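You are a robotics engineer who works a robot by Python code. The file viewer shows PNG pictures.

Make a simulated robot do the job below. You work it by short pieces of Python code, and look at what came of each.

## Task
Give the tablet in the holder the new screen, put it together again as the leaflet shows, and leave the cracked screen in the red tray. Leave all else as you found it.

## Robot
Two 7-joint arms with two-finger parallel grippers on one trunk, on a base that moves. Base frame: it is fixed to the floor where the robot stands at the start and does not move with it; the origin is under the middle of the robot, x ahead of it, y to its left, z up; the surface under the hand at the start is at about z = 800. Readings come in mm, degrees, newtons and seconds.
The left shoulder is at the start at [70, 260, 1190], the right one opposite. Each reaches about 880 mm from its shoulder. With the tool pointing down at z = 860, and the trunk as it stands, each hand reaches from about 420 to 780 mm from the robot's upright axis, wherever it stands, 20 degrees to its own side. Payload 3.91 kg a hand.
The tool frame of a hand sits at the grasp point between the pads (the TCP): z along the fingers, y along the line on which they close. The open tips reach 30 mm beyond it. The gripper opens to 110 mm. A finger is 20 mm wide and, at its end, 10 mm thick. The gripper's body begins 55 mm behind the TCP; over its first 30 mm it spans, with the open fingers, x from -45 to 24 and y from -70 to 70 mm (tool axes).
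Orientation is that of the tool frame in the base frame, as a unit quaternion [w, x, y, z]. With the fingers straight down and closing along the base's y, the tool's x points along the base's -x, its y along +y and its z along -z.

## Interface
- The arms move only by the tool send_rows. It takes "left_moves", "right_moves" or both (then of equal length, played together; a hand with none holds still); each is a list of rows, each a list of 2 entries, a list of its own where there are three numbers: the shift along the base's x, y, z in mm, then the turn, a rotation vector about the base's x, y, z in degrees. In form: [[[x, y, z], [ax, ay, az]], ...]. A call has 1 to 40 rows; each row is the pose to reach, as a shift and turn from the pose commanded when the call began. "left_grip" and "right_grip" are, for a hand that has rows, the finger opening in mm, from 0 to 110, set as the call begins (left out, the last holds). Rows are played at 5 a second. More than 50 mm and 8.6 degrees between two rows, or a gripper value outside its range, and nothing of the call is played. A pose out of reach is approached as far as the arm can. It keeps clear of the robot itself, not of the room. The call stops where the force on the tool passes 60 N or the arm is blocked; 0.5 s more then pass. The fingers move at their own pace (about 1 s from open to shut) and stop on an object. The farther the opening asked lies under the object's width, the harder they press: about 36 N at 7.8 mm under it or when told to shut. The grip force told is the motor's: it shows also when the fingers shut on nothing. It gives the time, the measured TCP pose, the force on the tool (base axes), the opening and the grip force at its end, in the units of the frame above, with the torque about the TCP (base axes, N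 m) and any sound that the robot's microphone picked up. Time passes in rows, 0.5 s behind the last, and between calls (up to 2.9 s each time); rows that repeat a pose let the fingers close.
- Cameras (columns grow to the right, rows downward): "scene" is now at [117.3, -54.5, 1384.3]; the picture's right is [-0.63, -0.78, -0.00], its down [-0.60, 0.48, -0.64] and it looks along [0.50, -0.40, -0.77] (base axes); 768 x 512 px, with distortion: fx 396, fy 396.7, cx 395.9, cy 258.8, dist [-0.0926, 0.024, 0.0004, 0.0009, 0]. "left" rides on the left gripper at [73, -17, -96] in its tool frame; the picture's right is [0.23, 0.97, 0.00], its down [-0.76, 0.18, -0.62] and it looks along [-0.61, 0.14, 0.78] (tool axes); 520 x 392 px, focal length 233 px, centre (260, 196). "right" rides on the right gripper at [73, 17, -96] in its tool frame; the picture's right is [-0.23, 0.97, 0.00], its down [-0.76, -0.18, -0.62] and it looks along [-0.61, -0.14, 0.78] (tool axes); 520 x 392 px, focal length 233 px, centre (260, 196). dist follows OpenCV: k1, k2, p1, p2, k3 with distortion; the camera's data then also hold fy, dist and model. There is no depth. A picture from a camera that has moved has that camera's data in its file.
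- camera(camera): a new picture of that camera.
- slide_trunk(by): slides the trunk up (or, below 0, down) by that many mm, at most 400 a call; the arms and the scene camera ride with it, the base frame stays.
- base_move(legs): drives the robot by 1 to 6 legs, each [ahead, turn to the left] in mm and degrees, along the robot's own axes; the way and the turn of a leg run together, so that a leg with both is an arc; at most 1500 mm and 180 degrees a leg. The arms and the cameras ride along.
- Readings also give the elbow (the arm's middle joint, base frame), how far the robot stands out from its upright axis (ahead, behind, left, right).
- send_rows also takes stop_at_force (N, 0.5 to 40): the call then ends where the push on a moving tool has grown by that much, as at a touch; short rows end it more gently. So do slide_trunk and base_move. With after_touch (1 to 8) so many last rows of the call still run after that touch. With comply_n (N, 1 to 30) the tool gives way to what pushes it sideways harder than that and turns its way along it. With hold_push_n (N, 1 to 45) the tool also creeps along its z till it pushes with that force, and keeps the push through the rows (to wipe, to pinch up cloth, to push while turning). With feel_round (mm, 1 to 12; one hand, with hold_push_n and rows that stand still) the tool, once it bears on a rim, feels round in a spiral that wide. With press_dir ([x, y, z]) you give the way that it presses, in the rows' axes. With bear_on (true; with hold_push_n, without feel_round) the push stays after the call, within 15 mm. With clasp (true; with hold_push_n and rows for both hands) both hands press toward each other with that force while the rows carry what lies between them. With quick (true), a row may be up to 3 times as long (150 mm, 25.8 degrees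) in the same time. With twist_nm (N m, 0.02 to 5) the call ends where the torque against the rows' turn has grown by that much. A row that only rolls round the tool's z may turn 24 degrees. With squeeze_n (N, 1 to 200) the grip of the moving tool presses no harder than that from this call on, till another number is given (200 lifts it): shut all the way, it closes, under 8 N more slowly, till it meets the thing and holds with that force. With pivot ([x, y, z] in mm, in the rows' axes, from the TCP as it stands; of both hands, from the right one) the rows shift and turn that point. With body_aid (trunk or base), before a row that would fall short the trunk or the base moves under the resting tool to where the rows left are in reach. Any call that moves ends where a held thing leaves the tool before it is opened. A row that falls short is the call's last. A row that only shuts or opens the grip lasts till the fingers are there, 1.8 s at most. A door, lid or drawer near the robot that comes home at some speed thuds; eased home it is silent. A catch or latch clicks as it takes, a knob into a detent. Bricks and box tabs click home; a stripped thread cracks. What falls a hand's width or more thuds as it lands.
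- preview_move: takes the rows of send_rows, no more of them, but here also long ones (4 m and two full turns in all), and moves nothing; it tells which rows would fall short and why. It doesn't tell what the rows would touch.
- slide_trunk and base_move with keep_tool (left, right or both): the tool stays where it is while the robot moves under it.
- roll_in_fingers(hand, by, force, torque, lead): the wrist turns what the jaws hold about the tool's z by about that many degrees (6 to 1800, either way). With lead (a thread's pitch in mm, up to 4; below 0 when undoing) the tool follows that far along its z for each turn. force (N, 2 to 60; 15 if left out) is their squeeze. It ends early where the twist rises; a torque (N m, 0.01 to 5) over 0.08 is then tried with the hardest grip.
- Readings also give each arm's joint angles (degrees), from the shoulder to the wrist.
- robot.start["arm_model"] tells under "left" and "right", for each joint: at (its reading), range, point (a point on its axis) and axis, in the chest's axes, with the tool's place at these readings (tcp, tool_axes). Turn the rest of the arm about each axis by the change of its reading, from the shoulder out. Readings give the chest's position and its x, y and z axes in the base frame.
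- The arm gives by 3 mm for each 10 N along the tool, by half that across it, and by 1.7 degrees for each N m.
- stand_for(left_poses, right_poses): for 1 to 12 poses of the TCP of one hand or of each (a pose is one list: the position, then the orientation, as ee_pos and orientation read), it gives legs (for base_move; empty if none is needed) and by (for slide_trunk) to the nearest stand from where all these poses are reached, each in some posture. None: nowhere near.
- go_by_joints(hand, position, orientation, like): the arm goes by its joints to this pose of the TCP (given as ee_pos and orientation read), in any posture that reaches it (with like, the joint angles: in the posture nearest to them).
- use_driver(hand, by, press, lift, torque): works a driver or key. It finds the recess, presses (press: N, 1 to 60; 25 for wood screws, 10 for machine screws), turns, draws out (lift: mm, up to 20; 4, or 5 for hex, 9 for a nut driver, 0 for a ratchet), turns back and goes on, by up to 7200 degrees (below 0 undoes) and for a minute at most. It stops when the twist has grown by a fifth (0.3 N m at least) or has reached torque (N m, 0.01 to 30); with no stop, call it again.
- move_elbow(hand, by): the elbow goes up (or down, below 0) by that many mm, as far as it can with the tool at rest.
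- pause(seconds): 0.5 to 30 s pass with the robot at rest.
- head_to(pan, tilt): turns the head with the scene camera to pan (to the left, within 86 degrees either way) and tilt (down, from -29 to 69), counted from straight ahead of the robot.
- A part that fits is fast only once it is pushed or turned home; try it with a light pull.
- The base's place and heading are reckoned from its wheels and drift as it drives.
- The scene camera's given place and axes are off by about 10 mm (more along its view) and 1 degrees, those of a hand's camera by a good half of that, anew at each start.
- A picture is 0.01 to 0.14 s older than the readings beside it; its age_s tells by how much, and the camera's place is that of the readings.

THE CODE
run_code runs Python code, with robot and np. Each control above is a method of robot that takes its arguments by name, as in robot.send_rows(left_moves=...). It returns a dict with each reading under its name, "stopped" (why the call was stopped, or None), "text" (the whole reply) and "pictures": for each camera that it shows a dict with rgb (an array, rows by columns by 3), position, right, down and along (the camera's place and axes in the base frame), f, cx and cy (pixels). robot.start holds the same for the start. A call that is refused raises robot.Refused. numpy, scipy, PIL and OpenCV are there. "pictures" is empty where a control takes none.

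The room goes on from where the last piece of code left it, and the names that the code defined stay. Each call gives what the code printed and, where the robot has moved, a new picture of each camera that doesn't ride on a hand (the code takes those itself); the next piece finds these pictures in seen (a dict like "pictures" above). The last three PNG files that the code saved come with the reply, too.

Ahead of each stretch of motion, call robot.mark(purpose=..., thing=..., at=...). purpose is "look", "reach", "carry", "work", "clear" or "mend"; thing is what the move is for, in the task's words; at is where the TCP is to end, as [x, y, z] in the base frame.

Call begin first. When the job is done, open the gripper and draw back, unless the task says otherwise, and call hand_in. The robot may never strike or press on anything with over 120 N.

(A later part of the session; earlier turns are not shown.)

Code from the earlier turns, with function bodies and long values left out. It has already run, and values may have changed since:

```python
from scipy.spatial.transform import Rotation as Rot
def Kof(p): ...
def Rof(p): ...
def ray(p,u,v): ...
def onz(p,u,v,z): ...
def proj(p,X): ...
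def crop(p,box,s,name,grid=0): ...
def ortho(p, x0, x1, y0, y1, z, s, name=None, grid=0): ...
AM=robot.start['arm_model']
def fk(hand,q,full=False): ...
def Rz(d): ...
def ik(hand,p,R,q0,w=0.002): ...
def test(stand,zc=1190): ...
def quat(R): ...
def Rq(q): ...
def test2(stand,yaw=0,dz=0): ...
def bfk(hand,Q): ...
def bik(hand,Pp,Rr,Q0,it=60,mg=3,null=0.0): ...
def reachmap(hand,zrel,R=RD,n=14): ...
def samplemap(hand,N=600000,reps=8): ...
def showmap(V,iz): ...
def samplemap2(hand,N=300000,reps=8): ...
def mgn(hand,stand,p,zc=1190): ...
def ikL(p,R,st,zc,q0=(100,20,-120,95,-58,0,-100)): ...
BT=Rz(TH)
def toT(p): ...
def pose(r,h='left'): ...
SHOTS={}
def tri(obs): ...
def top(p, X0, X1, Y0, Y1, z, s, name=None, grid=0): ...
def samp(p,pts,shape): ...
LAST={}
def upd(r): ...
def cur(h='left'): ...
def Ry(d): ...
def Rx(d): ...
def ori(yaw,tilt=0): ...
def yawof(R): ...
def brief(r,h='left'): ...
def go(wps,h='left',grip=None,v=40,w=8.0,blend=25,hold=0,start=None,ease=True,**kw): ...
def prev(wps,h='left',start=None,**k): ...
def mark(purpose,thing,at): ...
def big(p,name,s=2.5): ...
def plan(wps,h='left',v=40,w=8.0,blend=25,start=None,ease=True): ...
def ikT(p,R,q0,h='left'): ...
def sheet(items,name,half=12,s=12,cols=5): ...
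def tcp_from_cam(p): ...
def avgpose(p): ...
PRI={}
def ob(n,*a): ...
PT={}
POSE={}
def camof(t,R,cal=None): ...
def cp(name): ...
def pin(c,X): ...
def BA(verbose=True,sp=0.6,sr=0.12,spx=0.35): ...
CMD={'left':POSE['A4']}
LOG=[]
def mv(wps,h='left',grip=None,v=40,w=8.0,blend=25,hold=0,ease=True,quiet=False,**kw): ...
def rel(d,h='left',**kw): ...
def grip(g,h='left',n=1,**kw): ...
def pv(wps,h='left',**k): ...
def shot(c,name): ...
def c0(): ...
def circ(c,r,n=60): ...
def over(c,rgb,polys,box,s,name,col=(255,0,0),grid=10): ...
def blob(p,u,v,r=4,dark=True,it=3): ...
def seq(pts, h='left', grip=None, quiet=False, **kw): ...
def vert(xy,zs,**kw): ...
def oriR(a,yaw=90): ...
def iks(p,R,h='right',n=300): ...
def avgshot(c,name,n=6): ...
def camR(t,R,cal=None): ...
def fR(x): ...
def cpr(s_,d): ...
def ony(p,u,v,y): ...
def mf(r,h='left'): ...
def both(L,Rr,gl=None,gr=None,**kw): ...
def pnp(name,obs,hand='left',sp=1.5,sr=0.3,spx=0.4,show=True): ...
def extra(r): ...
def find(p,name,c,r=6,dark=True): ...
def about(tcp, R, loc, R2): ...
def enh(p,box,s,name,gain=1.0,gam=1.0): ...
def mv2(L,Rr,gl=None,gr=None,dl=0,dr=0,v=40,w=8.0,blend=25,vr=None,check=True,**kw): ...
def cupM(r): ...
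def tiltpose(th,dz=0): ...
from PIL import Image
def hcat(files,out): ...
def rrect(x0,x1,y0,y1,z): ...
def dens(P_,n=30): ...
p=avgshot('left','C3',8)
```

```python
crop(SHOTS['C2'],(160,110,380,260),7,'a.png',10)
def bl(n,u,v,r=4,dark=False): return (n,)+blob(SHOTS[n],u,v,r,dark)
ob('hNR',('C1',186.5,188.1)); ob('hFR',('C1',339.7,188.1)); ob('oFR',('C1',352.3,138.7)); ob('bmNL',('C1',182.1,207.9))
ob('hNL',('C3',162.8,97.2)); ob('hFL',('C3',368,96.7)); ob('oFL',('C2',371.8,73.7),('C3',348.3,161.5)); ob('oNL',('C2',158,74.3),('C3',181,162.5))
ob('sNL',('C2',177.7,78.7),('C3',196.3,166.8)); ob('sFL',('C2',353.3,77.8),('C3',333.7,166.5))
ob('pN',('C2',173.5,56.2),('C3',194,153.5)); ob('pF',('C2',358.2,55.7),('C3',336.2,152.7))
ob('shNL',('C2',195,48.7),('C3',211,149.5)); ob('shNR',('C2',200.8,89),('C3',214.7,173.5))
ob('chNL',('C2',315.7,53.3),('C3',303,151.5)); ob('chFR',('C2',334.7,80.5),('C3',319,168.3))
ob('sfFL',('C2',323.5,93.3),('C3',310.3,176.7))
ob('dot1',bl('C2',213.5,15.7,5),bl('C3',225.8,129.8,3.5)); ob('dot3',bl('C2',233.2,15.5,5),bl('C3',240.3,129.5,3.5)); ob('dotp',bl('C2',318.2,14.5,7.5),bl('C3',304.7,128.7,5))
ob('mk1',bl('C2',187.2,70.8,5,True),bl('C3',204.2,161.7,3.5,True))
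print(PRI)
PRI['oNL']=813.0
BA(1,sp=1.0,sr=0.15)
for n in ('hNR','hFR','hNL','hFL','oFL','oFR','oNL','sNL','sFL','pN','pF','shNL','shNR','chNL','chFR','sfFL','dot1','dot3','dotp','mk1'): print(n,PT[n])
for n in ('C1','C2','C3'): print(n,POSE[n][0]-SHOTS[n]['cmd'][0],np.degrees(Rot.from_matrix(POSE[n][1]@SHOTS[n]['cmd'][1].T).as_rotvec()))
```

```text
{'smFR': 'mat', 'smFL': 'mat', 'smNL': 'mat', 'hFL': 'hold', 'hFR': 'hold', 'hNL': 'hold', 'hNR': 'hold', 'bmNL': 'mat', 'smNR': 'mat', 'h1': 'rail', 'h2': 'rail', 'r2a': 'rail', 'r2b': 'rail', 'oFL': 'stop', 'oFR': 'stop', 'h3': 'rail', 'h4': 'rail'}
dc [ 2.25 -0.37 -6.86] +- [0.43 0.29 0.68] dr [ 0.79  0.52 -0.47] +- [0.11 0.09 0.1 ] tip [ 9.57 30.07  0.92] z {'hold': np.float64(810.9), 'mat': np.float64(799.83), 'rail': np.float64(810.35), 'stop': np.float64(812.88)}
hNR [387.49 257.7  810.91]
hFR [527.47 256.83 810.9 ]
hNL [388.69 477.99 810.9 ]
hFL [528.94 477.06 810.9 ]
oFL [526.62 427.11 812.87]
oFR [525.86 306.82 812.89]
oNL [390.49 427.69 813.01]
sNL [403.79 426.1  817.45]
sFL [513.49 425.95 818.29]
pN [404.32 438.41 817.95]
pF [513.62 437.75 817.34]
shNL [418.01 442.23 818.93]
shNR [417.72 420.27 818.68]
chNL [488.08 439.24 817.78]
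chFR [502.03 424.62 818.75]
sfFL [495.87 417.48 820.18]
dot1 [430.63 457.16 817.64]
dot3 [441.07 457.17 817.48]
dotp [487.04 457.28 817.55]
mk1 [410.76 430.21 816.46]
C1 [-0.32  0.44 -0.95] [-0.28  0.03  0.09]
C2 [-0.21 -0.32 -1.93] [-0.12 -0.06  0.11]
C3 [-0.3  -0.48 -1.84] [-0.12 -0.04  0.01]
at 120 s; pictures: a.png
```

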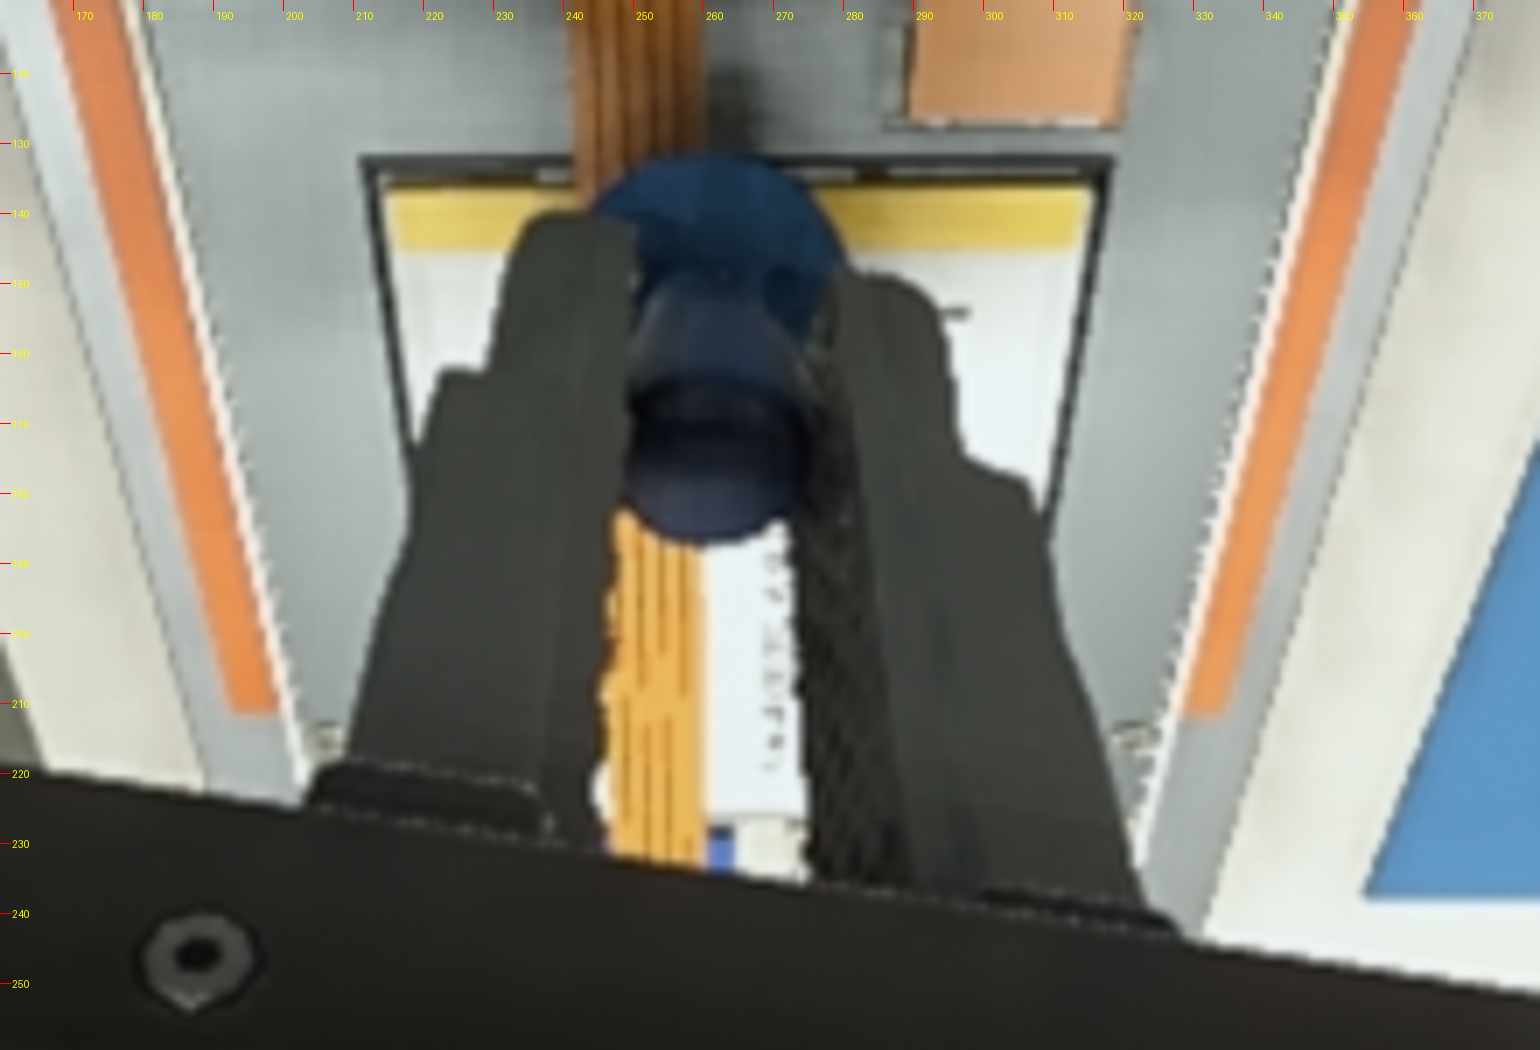

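```python
ob('sNR',('C1',192.5,143.1),('C2',206.2,215.3)); ob('sFR',('C1',335.9,142.9),('C2',321.3,215.1))
ob('oFR',('C2',334,211.9)); ob('oNR',('C1',175.1,139.3),('C2',192.5,211.4)); PRI['oNR']='stop'; PRI['oNL']='stop'
ob('yNR',('C1',200.7,21.5),('C2',216.5,145.0)); ob('yFR',('C1',331.5,20.1),('C2',313.2,144.8))
BA(1,sp=1.0,sr=0.15)
for n in ('hNR','hFR','hNL','hFL','oFL','oFR','oNL','oNR','sNL','sFL','sNR','sFR','pN','pF','shNL','shNR','chNL','chFR','sfFL','dot1','dot3','dotp','mk1','yNR','yFR'): print(n,PT[n])
top(cp('C2'),385,532,370,470,818,8,'a.png',10); top(cp('C1'),385,532,255,400,818,8,'b.png',10)
```

```text
dc [ 2.33 -0.33 -7.23] +- [0.41 0.28 0.72] dr [ 0.8   0.54 -0.45] +- [0.1  0.09 0.1 ] tip [ 9.56 29.83  0.95] z {'hold': np.float64(811.45), 'mat': np.float64(800.36), 'rail': np.float64(810.84), 'stop': np.float64(813.52)}
hNR [387.62 257.86 811.46]
hFR [527.48 257.01 811.45]
hNL [388.7  477.96 811.45]
hFL [528.87 477.07 811.45]
oFL [526.56 427.14 813.5 ]
oFR [525.85 306.95 813.54]
oNL [390.47 427.61 813.53]
oNR [389.52 307.44 813.51]
sNL [403.77 426.01 817.91]
sFL [513.45 425.98 818.86]
sNR [403.17 305.49 816.52]
sFR [513.51 304.4  815.63]
pN [404.3  438.34 818.42]
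pF [513.59 437.76 817.88]
shNL [418.01 442.16 819.41]
shNR [417.72 420.19 819.15]
chNL [488.08 439.23 818.31]
chFR [502.   424.64 819.32]
sfFL [495.86 417.51 820.75]
dot1 [430.63 457.11 818.14]
dot3 [441.08 457.12 817.98]
dotp [487.04 457.26 818.07]
mk1 [410.75 430.13 816.93]
yNR [422.52 380.3  818.07]
yFR [494.95 380.36 818.74]
at 120 s; pictures: a.png, b.png
```

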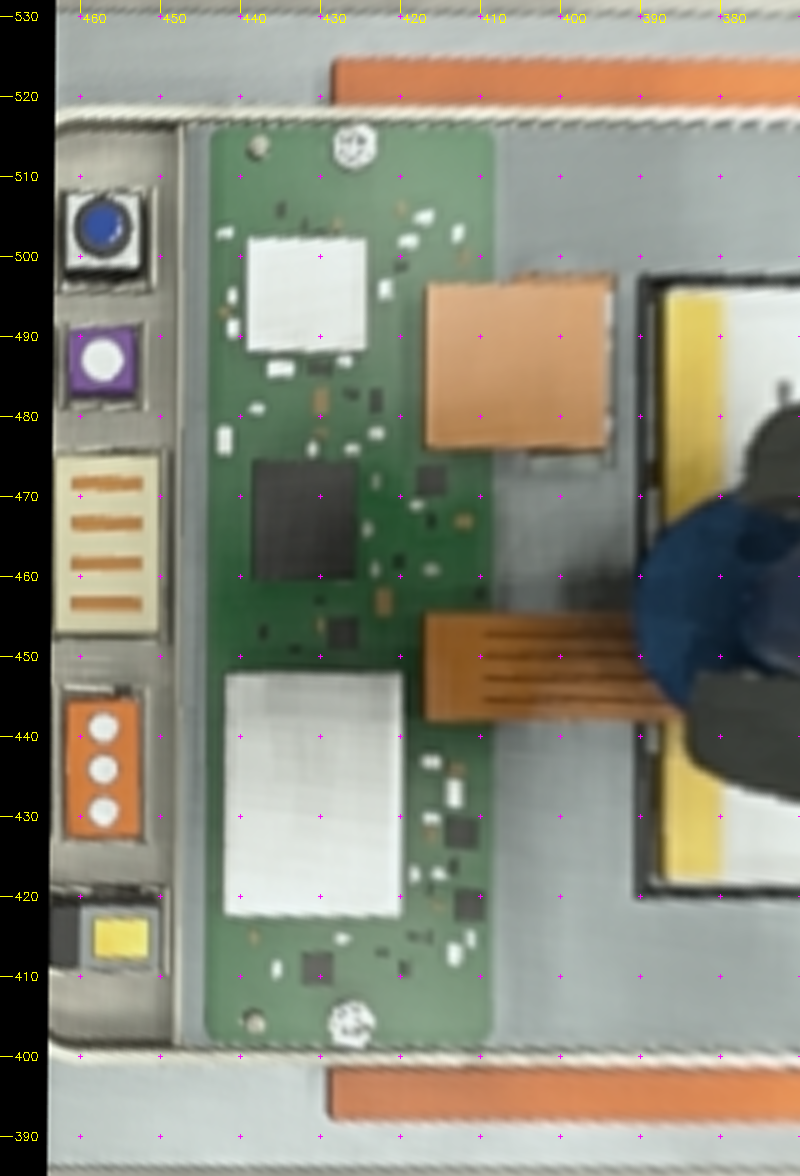

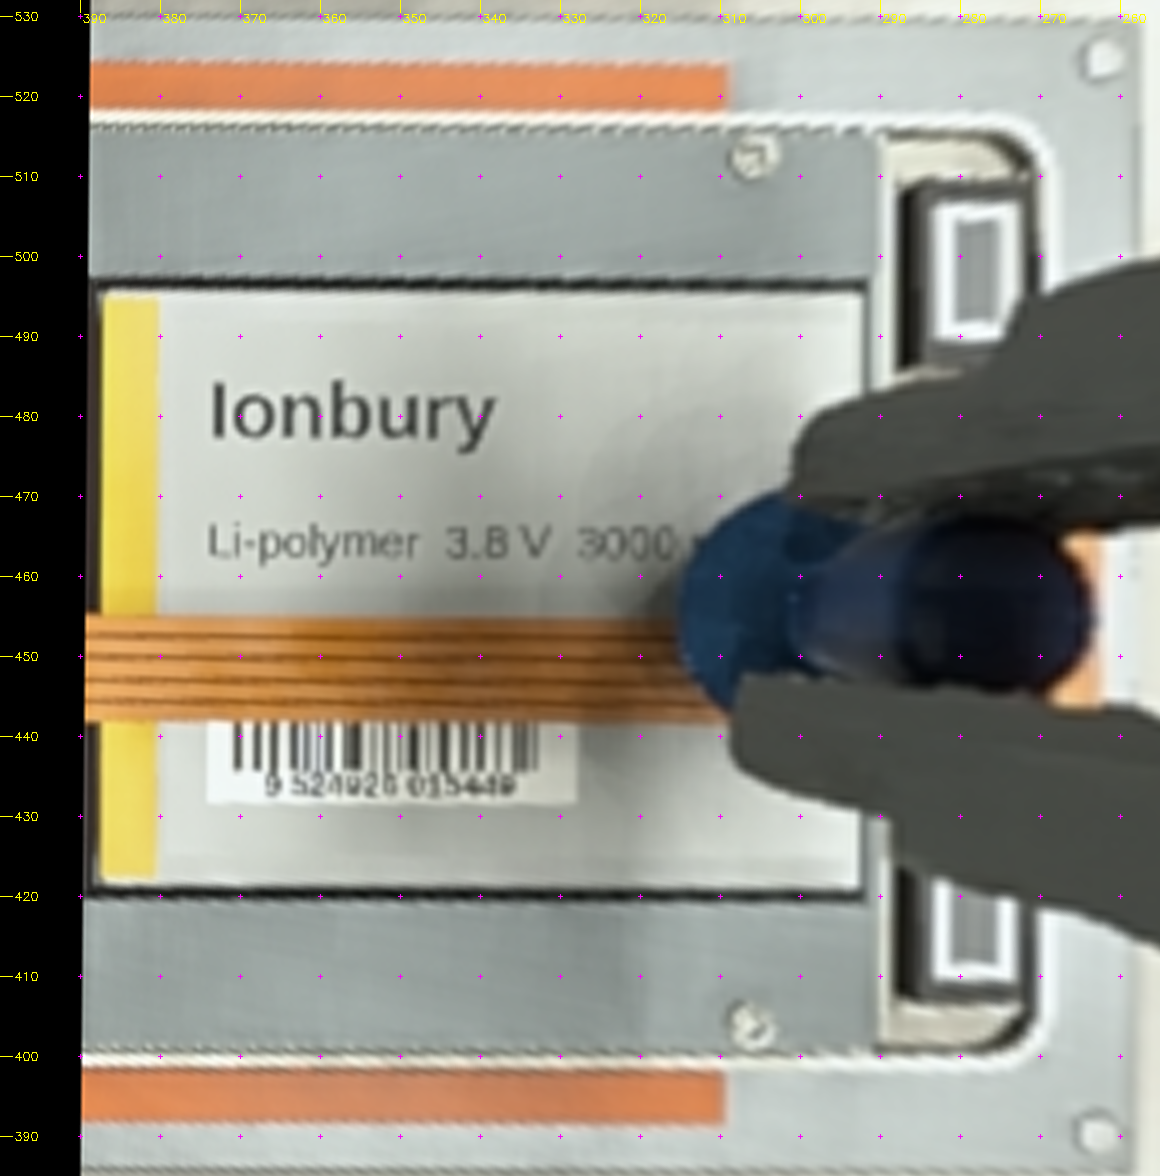

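```python
print(LAST['text'])
for i,l in enumerate(LOG[-14:]):
    d=l[1]; print(d['clock'],np.round(l[0][0],1), d['right_joint angles'], np.round(BT.T@np.array(d['right_ee_pos']),1), np.round(BT.T@np.array(d['right_ft_force']),1),np.round(BT.T@np.array(d['left_ft_force']),1))
print({h:[ (j['range']) for j in robot.start['arm_model'][h]['joints']] if 'joints' in robot.start['arm_model'][h] else robot.start['arm_model'][h].keys() for h in ('left','right')})
```

```text
clock: 119.9
left_ee_pos: [530.0, -357.9, 875.0]
left_orientation: [0.001, 1.0, -0.015, -0.001]
left_ft_force: [0.3, 0.2, 0.1]
left_ft_torque: [0.01, -0.01, -0.03]
left_grip_width: 16.4
left_gripper_force: 35.7
left_joint angles: [94.6, 49.0, -124.5, 118.3, -60.6, -11.4, 54.8]
left_elbow: [704.5, -250.2, 1257.2]
right_ee_pos: [-50.3, -519.3, 960.2]
right_orientation: [-0.187, 0.751, -0.614, 0.153]
right_ft_force: [0.6, -0.2, -0.3]
right_ft_torque: [0.0, -0.02, -0.01]
right_grip_width: 21.6
right_gripper_force: 0.0
right_joint angles: [103.6, 49.3, -124.7, 109.4, -40.7, 16.1, -31.6]
right_elbow: [-342.3, -412.3, 1301.9]
left joints allow a turn about the tool's z of: [230.0, -120.0]
trunk travel left (down, up): [-771.0, 169.0]
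robot x, y, heading: [128.4, -1.0, -81.1]
stands out: [589.0, 284.0, 607.0, 613.0]
chest position: [128.2, -1.3, 1254.8]
chest axes: [[0.1543, -0.988, -0.0004], [0.988, 0.1543, 0.0007], [-0.0006, -0.0005, 1.0]]
head pan, tilt: [25.1, 52.0]
95.9 [501.7 301.1 871.4] [80.5, -2.4, -117.0, 90.1, -26.0, -7.9, -5.2] [458.2 257.7 851.9] [ -4.3 -28.7  14.4] [  0.    0.1 -12.6]
96.6 [501.7 301.1 872. ] [80.5, -2.4, -117.0, 90.1, -26.0, -7.9, -5.2] [458.2 257.8 851.9] [ -4.7 -29.3  15.8] [  0.7   1.2 -12.3]
97.4 [501.8 301.1 872.6] [80.4, -2.4, -117.0, 89.9, -25.9, -7.7, -5.2] [458.2 257.8 851.8] [ -2.4 -27.9  15.7] [-0.5  0.1 -0.9]
100.5 [458.  276.  854.5] [81.2, -3.1, -116.6, 90.0, -27.4, -7.7, -4.1] [458.  260.1 852.6] [ -1.8 -30.4   0.2] [-0.5  2.2  3.6]
101.4 [458.6 448.4 868.6] [81.2, -3.1, -116.6, 90.0, -27.5, -7.8, -4.1] [458.1 260.2 852.7] [ -3.3 -31.1   0.2] [-0.5  1.4 -0.1]
104.8 [458.6 446.6 872.6] [80.2, 0.9, -116.6, 93.1, -24.4, -8.6, -6.9] [458.1 246.2 852.2] [-0.3 -0.8  0. ] [-0.5 -1.2 -0.4]
110.9 [417.  186.  862.2] [103.7, 49.5, -124.1, 109.6, -41.3, 16.3, -31.5] [ 499.1 -150.6  960.4] [ 0.8 -0.6 -0.4] [-0.3 -1.5  1.2]
112.2 [417.  182.9 862.9] [103.8, 49.5, -124.1, 109.6, -41.4, 16.3, -31.4] [ 499.1 -150.6  960.5] [ 0.5 -0.6 -0.4] [0.2 0.5 1. ]
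113.5 [417.  179.7 863.4] [102.7, 49.3, -124.4, 109.1, -40.6, 15.7, -32.0] [ 499.2 -150.6  960.2] [ 0.   0.1 -0.3] [ 0.3 -0.1  1.1]
114.7 [417.  174.9 863.8] [102.7, 49.3, -124.4, 109.1, -40.7, 15.7, -32.0] [ 499.  -150.9  960.4] [ 0.1 -0.7  0.8] [0.4 1.  0.9]
115.9 [417.  168.5 863.5] [102.1, 49.0, -124.9, 108.7, -39.9, 15.4, -32.3] [ 498.9 -151.2  960.1] [-0.3  0.2 -0.7] [-0.1 -0.4  1.4]
117.5 [456. 310. 878.] [102.7, 49.1, -124.8, 109.0, -40.2, 15.7, -32.0] [ 499.2 -150.6  960.6] [-0.3 -0.1  0. ] [ 0.6 -0.1 -0.6]
118.8 [456. 385. 876.] [102.6, 49.1, -125.0, 108.9, -40.0, 15.6, -32.1] [ 499.3 -151.1  960.1] [0.5 0.2 0.1] [-0.  -0.7 -0.7]
119.9 [456. 450. 876.] [103.6, 49.3, -124.7, 109.4, -40.7, 16.1, -31.6] [ 499.4 -151.1  960.2] [ 0.3  0.5 -0.3] [-0.1  0.3  0.1]
{'left': dict_keys(['at', 'range', 'point', 'axis', 'slides', 'tcp', 'tool_axes']), 'right': dict_keys(['at', 'range', 'point', 'axis', 'slides', 'tcp', 'tool_axes'])}
at 120 s; pictures: none, as the robot has not moved
```

```python
print(AM['right']['range'])
q0=[80.5,-2.4,-117,90,-26,-8,-5]
for Y in (285,300,320,350):
  for a in (25,35,45,55):
    for b in (0,20):
        R=Ry(-b)@oriR(a,180); tip=np.array([480,Y,819.]); p=tip-30*R[:,2]
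        q,e,m,pts=ikT(p,R,q0,'right'); print(Y,a,b,np.round(q),'e %.1f m %.0f'%(e,m),np.round(pts[3]))
```

```text
[[-66.0, 170.0], [-23.0, 147.0], [-147.0, 147.0], [2.0, 144.0], [-84.0, 84.0], [-115.0, 115.0], [-172.0, 172.0]]
285 25 0 [ 72.  -8. -99.  74. -54. -10. -16.] e 0.0 m 15 [ 437.  -65. 1137.]
285 25 20 [  68.   -7. -101.   88.  -49.  -38.  -18.] e 0.0 m 16 [ 431.  -77. 1114.]
285 35 0 [  70.   -2. -101.   80.  -41.   -9.  -19.] e 0.0 m 21 [ 438. -108. 1122.]
285 35 20 [  67.   -0. -105.   92.  -32.  -34.  -29.] e 0.0 m 23 [ 431. -120. 1105.]
285 45 0 [ 64.   4. -99.  82. -33.  -7. -27.] e 0.0 m 27 [ 425. -144. 1089.]
285 45 20 [  63.    6. -105.   92.  -18.  -27.  -41.] e 0.0 m 29 [ 419. -157. 1079.]
285 55 0 [ 55.   8. -89.  81. -30.  -3. -40.] e 0.0 m 31 [ 393. -170. 1040.]
285 55 20 [  60.    9. -106.   90.   -7.  -16.  -49.] e 0.0 m 32 [ 406. -179. 1060.]
300 25 0 [  72.  -11. -101.   72.  -53.   -9.  -15.] e 0.0 m 12 [ 435.  -48. 1142.]
300 25 20 [  68.   -9. -101.   85.  -50.  -37.  -19.] e 0.0 m 14 [ 428.  -62. 1113.]
300 35 0 [  69.   -4. -101.   78.  -42.   -9.  -19.] e 0.0 m 19 [ 436.  -92. 1121.]
300 35 20 [  68.   -3. -105.   89.  -32.  -33.  -28.] e 0.0 m 20 [ 431. -104. 1106.]
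300 45 0 [ 62.   2. -95.  80. -35.  -8. -29.] e 0.0 m 25 [ 420. -130. 1080.]
300 45 20 [  65.    3. -107.   90.  -17.  -26.  -39.] e 0.0 m 26 [ 423. -139. 1086.]
300 55 0 [ 54.   6. -88.  79. -31.  -4. -40.] e 0.0 m 29 [ 393. -155. 1037.]
300 55 20 [  58.    7. -103.   88.  -10.  -16.  -51.] e 0.0 m 30 [ 401. -167. 1051.]
320 25 0 [ 69. -14. -94.  66. -57. -12. -20.] e 0.0 m 9 [ 424.  -29. 1125.]
320 25 20 [ 63. -11. -94.  80. -53. -41. -25.] e 0.0 m 12 [ 413.  -49. 1088.]
320 35 0 [ 64.  -7. -91.  72. -49. -13. -27.] e 0.0 m 16 [ 420.  -75. 1092.]
320 35 20 [ 61.  -4. -97.  85. -37. -36. -35.] e 0.0 m 19 [ 414.  -93. 1075.]
320 45 0 [ 61.  -1. -93.  76. -37.  -9. -31.] e 0.0 m 22 [ 415. -110. 1073.]
320 45 20 [  61.    1. -102.   87.  -21.  -27.  -43.] e 0.0 m 24 [ 413. -125. 1067.]
320 55 0 [ 56.   3. -92.  77. -28.  -3. -37.] e 0.0 m 26 [ 400. -136. 1047.]
320 55 20 [  57.    4. -102.   85.  -11.  -16.  -51.] e 0.0 m 27 [ 399. -148. 1045.]
350 25 0 [ 67. -19. -92.  57. -58. -12. -24.] e 0.0 m 4 [ 411.    4. 1124.]
350 25 20 [ 52. -14. -78.  73. -55. -50. -43.] e 0.0 m 9 [ 375.  -24. 1040.]
350 35 0 [ 62. -12. -89.  66. -50. -13. -29.] e 0.0 m 11 [ 412.  -43. 1090.]
350 35 20 [ 52.  -8. -84.  79. -41. -40. -47.] e 0.0 m 15 [ 384.  -67. 1035.]
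350 45 0 [ 59.  -6. -90.  70. -39.  -9. -34.] e 0.0 m 17 [ 408.  -79. 1067.]
350 45 20 [ 55.  -3. -93.  82. -26. -29. -49.] e 0.0 m 20 [ 394.  -99. 1041.]
350 55 0 [ 55.  -2. -90.  71. -29.  -3. -39.] e 0.0 m 21 [ 396. -105. 1043.]
350 55 20 [ 53.   1. -96.  80. -15. -17. -55.] e 0.0 m 24 [ 387. -121. 1029.]
at 120 s; pictures: none, as the robot has not moved
```

```python
def pvt(wps,h,v=45):
    rows=plan(wps,h,v,8.0,25,CMD[h],False)
    if len(rows)>40: rows=rows[::2]+[rows[-1]]
    return robot.preview_move(**{h+'_moves':rows})['text']
for Y in (285,300,320):
  for a in (28,40,50,60):
    for b in (0,25):
      for X in (500,):
        R=Ry(-b)@oriR(a,180); tip=np.array([X,Y,819.]); p=tip-30*R[:,2]
        t=pvt([((500,50,900),R),(p,R)],'right'); print(X,Y,a,b,t[:260].replace('\n',' | '))
```

```text
500 285 28 0 every row is in reach
500 285 28 25 every row is in reach
500 285 40 0 every row is in reach
500 285 40 25 every row is in reach
500 285 50 0 every row is in reach
500 285 50 25 every row is in reach
500 285 60 0 every row is in reach
500 285 60 25 every row is in reach
500 300 28 0 every row is in reach
500 300 28 25 every row is in reach
500 300 40 0 every row is in reach
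500 300 40 25 every row is in reach
500 300 50 0 every row is in reach
500 300 50 25 every row is in reach
500 300 60 0 every row is in reach
500 300 60 25 every row is in reach
500 320 28 0 every row is in reach
500 320 28 25 every row is in reach
500 320 40 0 every row is in reach
500 320 40 25 every row is in reach
500 320 50 0 every row is in reach
500 320 50 25 every row is in reach
500 320 60 0 every row is in reach
500 320 60 25 every row is in reach
at 120 s; pictures: scene
```

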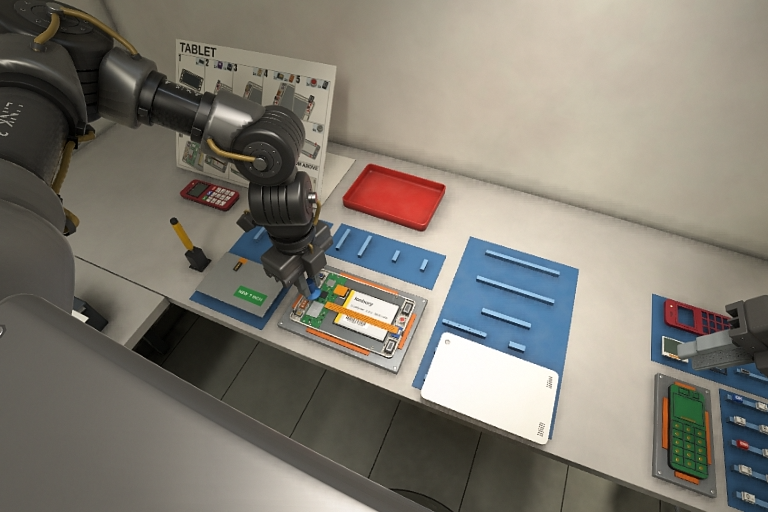

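```python
for X in (410,500):
 for Y in (300,330,360,400):
  out=[]
  for a in (28,40,50,60):
    for b in (0,25):
        R=Ry(-b)@oriR(a,180); tip=np.array([X,Y,819.]); p=tip-30*R[:,2]
        t=pvt([((500,50,900),R),(p,R)],'right'); out.append((a,b,'ok' if 'every row' in t else 'NO'))
  print(X,Y,out)
print(t)
```

```text
410 300 [(28, 0, 'ok'), (28, 25, 'ok'), (40, 0, 'ok'), (40, 25, 'ok'), (50, 0, 'ok'), (50, 25, 'ok'), (60, 0, 'ok'), (60, 25, 'ok')]
410 330 [(28, 0, 'ok'), (28, 25, 'ok'), (40, 0, 'ok'), (40, 25, 'ok'), (50, 0, 'ok'), (50, 25, 'ok'), (60, 0, 'ok'), (60, 25, 'ok')]
410 360 [(28, 0, 'ok'), (28, 25, 'ok'), (40, 0, 'ok'), (40, 25, 'ok'), (50, 0, 'ok'), (50, 25, 'ok'), (60, 0, 'ok'), (60, 25, 'ok')]
410 400 [(28, 0, 'ok'), (28, 25, 'NO'), (40, 0, 'ok'), (40, 25, 'ok'), (50, 0, 'ok'), (50, 25, 'ok'), (60, 0, 'ok'), (60, 25, 'ok')]
500 300 [(28, 0, 'ok'), (28, 25, 'ok'), (40, 0, 'ok'), (40, 25, 'ok'), (50, 0, 'ok'), (50, 25, 'ok'), (60, 0, 'ok'), (60, 25, 'ok')]
500 330 [(28, 0, 'ok'), (28, 25, 'ok'), (40, 0, 'ok'), (40, 25, 'ok'), (50, 0, 'ok'), (50, 25, 'ok'), (60, 0, 'ok'), (60, 25, 'ok')]
500 360 [(28, 0, 'ok'), (28, 25, 'ok'), (40, 0, 'ok'), (40, 25, 'ok'), (50, 0, 'ok'), (50, 25, 'ok'), (60, 0, 'ok'), (60, 25, 'ok')]
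500 400 [(28, 0, 'NO'), (28, 25, 'ok'), (40, 0, 'ok'), (40, 25, 'ok'), (50, 0, 'ok'), (50, 25, 'ok'), (60, 0, 'ok'), (60, 25, 'ok')]
every row is in reach
at 120 s; pictures: scene
```

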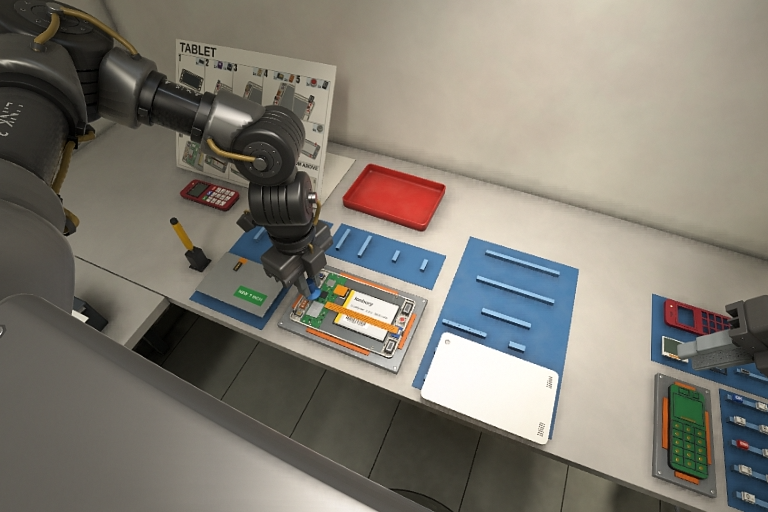

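```python
mark('carry','suction cup',(452,838.4,844))
r=mv([((470,605,885),)],v=45)
p=avgshot('left','C4',8); Image.fromarray(p['rgb']).crop((100,0,520,260)).resize((1680,1040),Image.LANCZOS).save('a.png')
for l in LOG:
    if abs(l[0][0][1]-838)<140: print(l[1]['clock'],np.round(l[0][0],1),round(yawof(l[0][1]),1),l[1]['left_grip_width'],l[1]['left_joint angles'])
```

```text
t=121.4 left T=[469.08 604.71 884.9 ] yaw=257.0 z=[0.001, -0.004, -1.0] F=[0.51 0.   0.6 ] M=[0.01, 0.02, 0.03] w=16.4 gf=36.2 q=[97.9, 67.1, -124.4, 103.8, -62.8, -3.1, 24.4] stop=None
   left joints allow a turn about the tool's z of: [200.0, -150.0]
   meas-cmd [-0.92 -0.29 -0.1 ] [-0.25 -0.06 -0.02]
C4 camTCP-cmd [ 0.66 -0.82 -4.18] [-0.17 -0.12 -0.02]
23.5 [452.  838.4 844. ] 250.0 36.0 [82.5, 70.4, -120.4, 55.4, -56.6, 18.2, -26.7]
25.3 [452.  838.4 854. ] 250.0 16.4 [84.4, 71.1, -120.2, 56.2, -58.5, 17.5, -27.3]
27.0 [500. 740. 960.] 262.0 16.4 [97.7, 71.4, -110.2, 76.0, -78.0, 6.0, -0.7]
at 121 s; pictures: scene, a.png
```

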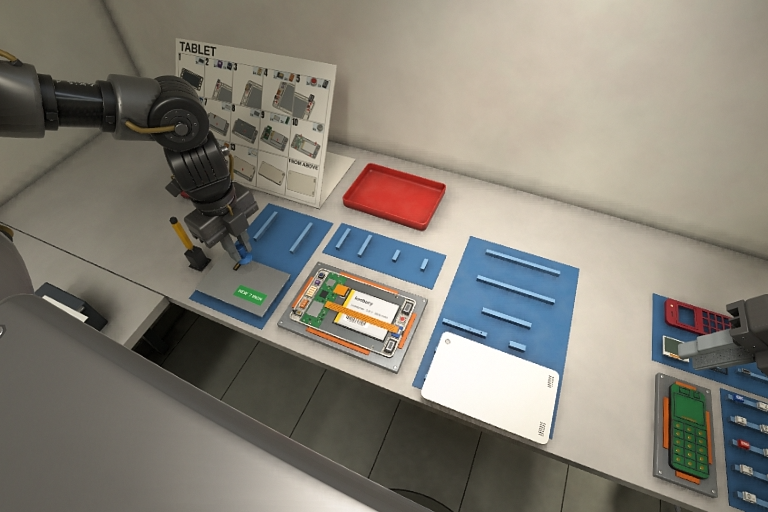

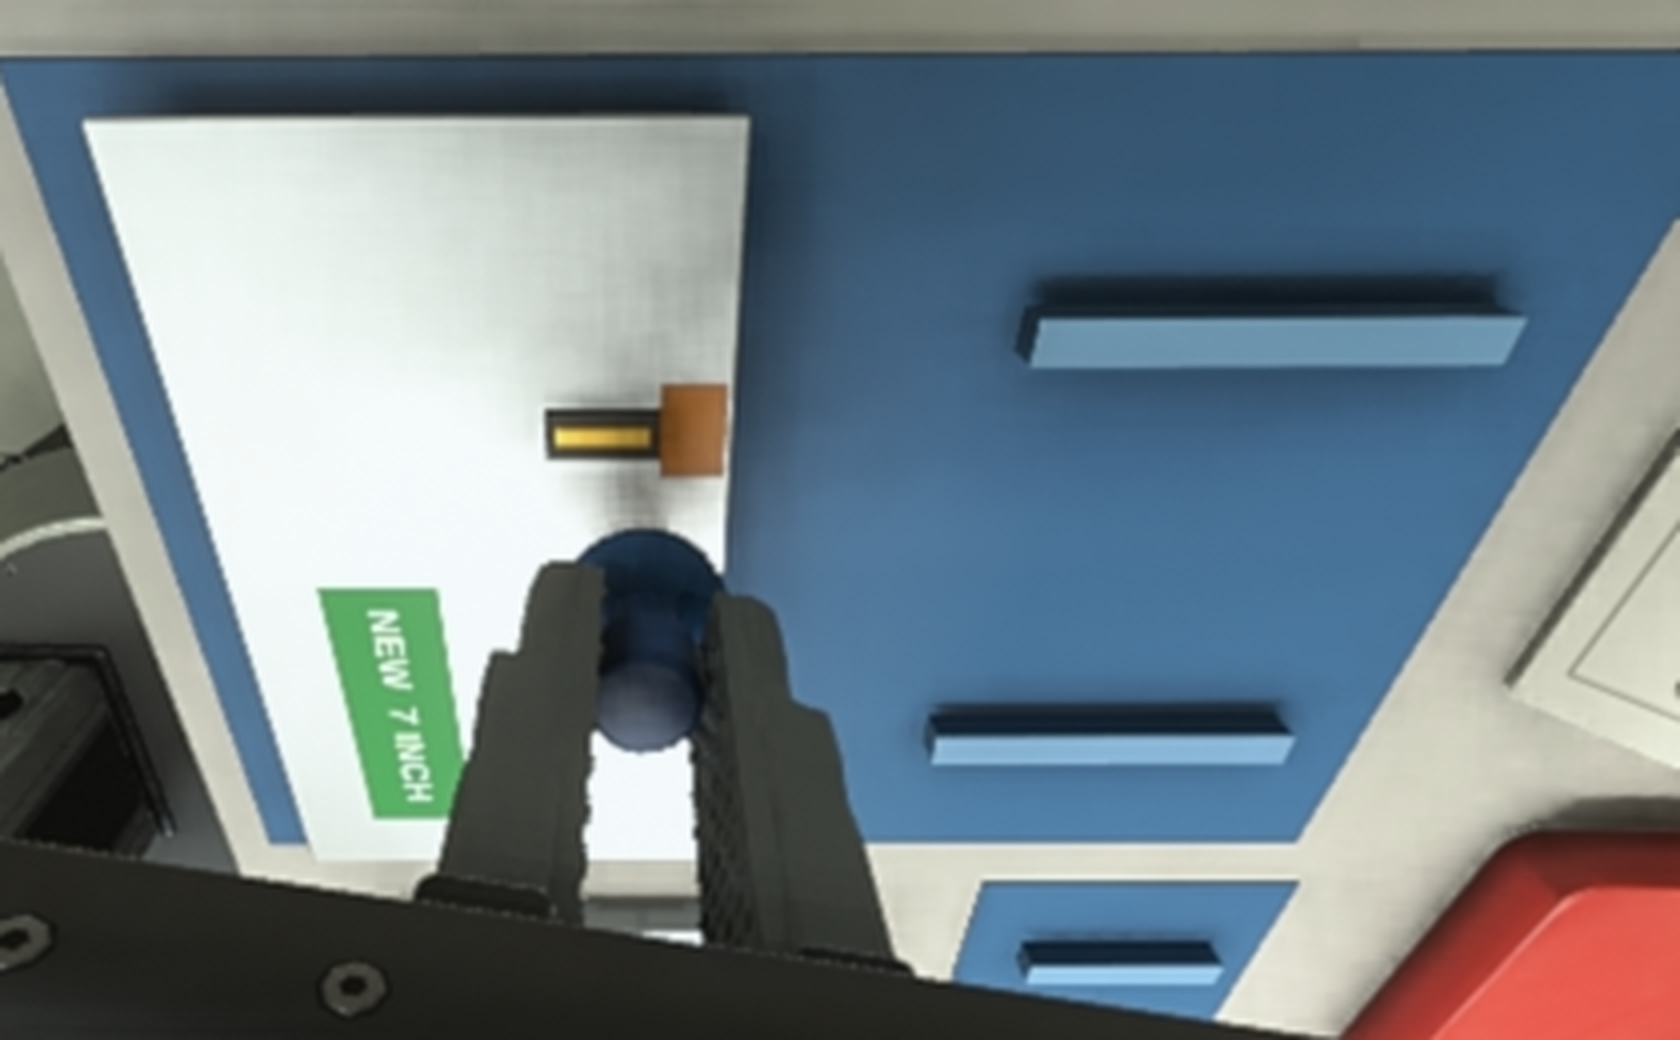

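```python
RB=Rz(-0.35)@oriR(50,270)
L=[((495,660,935),ori(256)),((512,735,950),ori(254)),((475,815,905),ori(251)),((452,838.4,868),ori(250)),((452,838.4,845.3),ori(250))]
Rr=[((475,60,935),oriR(42,235)),((458.3,245,885),RB)]
mark('carry','suction cup',(452,838.4,845.3))
r=mv2(L,Rr,gr=110,v=36,vr=34,blend=20)
p=avgshot('right','R21',6); Image.fromarray(p['rgb']).resize((1560,1176),Image.LANCZOS).crop((0,0,1560,900)).save('a.png')
p=shot('left','C5'); big(p,'b.png',2)
```

```text
t=124.7 left T=[451.96 838.49 843.5 ] yaw=250.3 z=[-0.003, -0.003, -1.0] F=[ 0.27  1.88 -0.9 ] M=[0.11, -0.03, 0.01] w=16.4 gf=36.2 q=[84.6, 70.2, -123.8, 56.1, -55.4, 19.0, -24.9] stop=None
   left joints allow a turn about the tool's z of: [150.0, -210.0]
   right joints allow a turn about the tool's z of: [310.0, -80.0]
t=124.7 right T=[458.28 245.46 884.3 ] yaw=269.6 z=[0.001, 0.767, -0.642] F=[-0.22 -0.06  0.5 ] M=[-0.02, -0.01, 0.03] w=109.8 gf=0.1 q=[79.9, 5.6, -119.7, 96.7, -10.0, -7.0, -101.5] stop=None
   left joints allow a turn about the tool's z of: [150.0, -210.0]
   right joints allow a turn about the tool's z of: [310.0, -80.0]
C5 camTCP-cmd [ 0.5  -0.35 -2.46] [-0.16  0.19  0.31]
at 125 s; pictures: scene, a.png, b.png
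```

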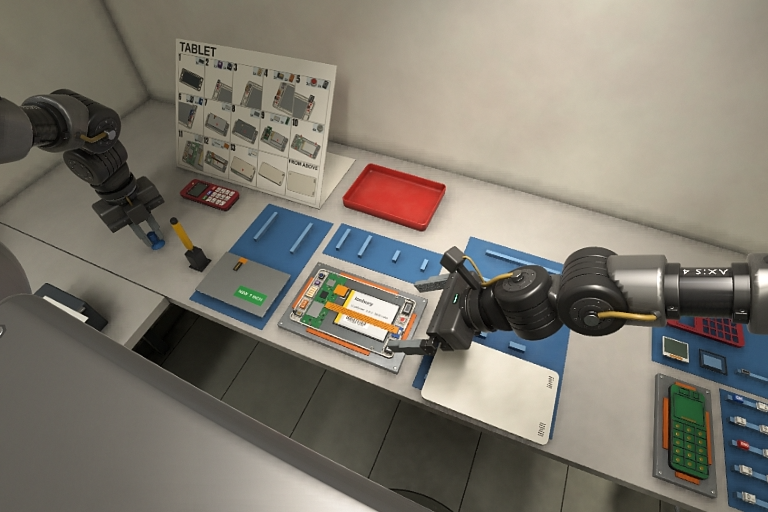

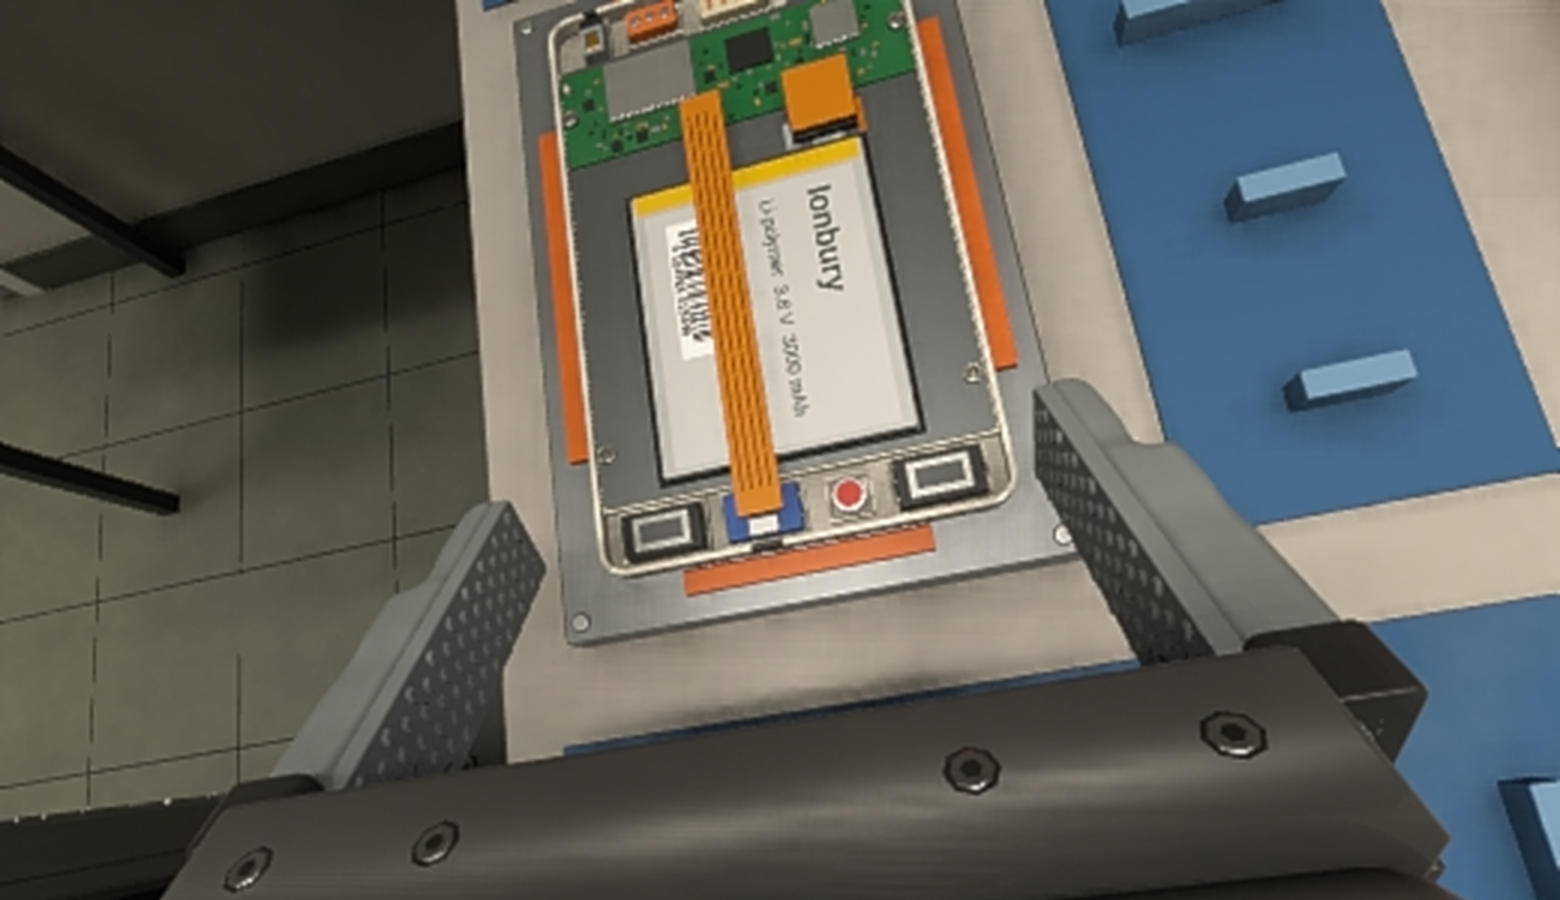

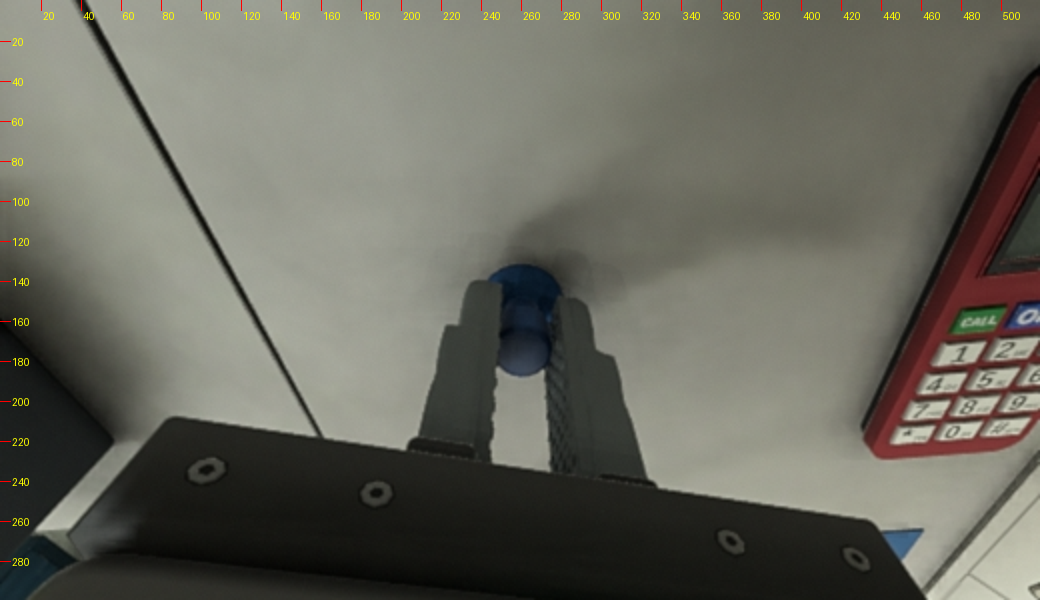

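```python
p=SHOTS['R21']
def b_(u,v,r,dark=False): return blob(p,u,v,r,dark)
cR=pnp('R21',{'hNR':b_(193.2,207.3,3.5),'hFR':b_(354,177.7,3.5),'hNL':b_(175.2,8.8,2.5),'oNR':(190,154.3),'oFR':(338.8,120.6),'oNL':(179.5,45.2),'oFL':(311.8,5.0)},'right')
top(cR,390,528,255,450,820.5,6,'a.png',10)
crop(p,(195,5,315,65),12,'b.png',10); crop(p,(195,135,345,205),10,'c.png',10)
```

```text
R21 true-cmd [-0.08  0.93 -1.17 -0.32  0.53  0.13] res px {'hNR': [0.1, -0.4], 'hFR': [0.5, -0.5], 'hNL': [0.0, -0.8], 'oNR': [-0.8, 0.2], 'oFR': [-0.0, 0.3], 'oNL': [0.0, 0.8], 'oFL': [-0.0, 0.5]}
at 125 s; pictures: a.png, b.png, c.png
```

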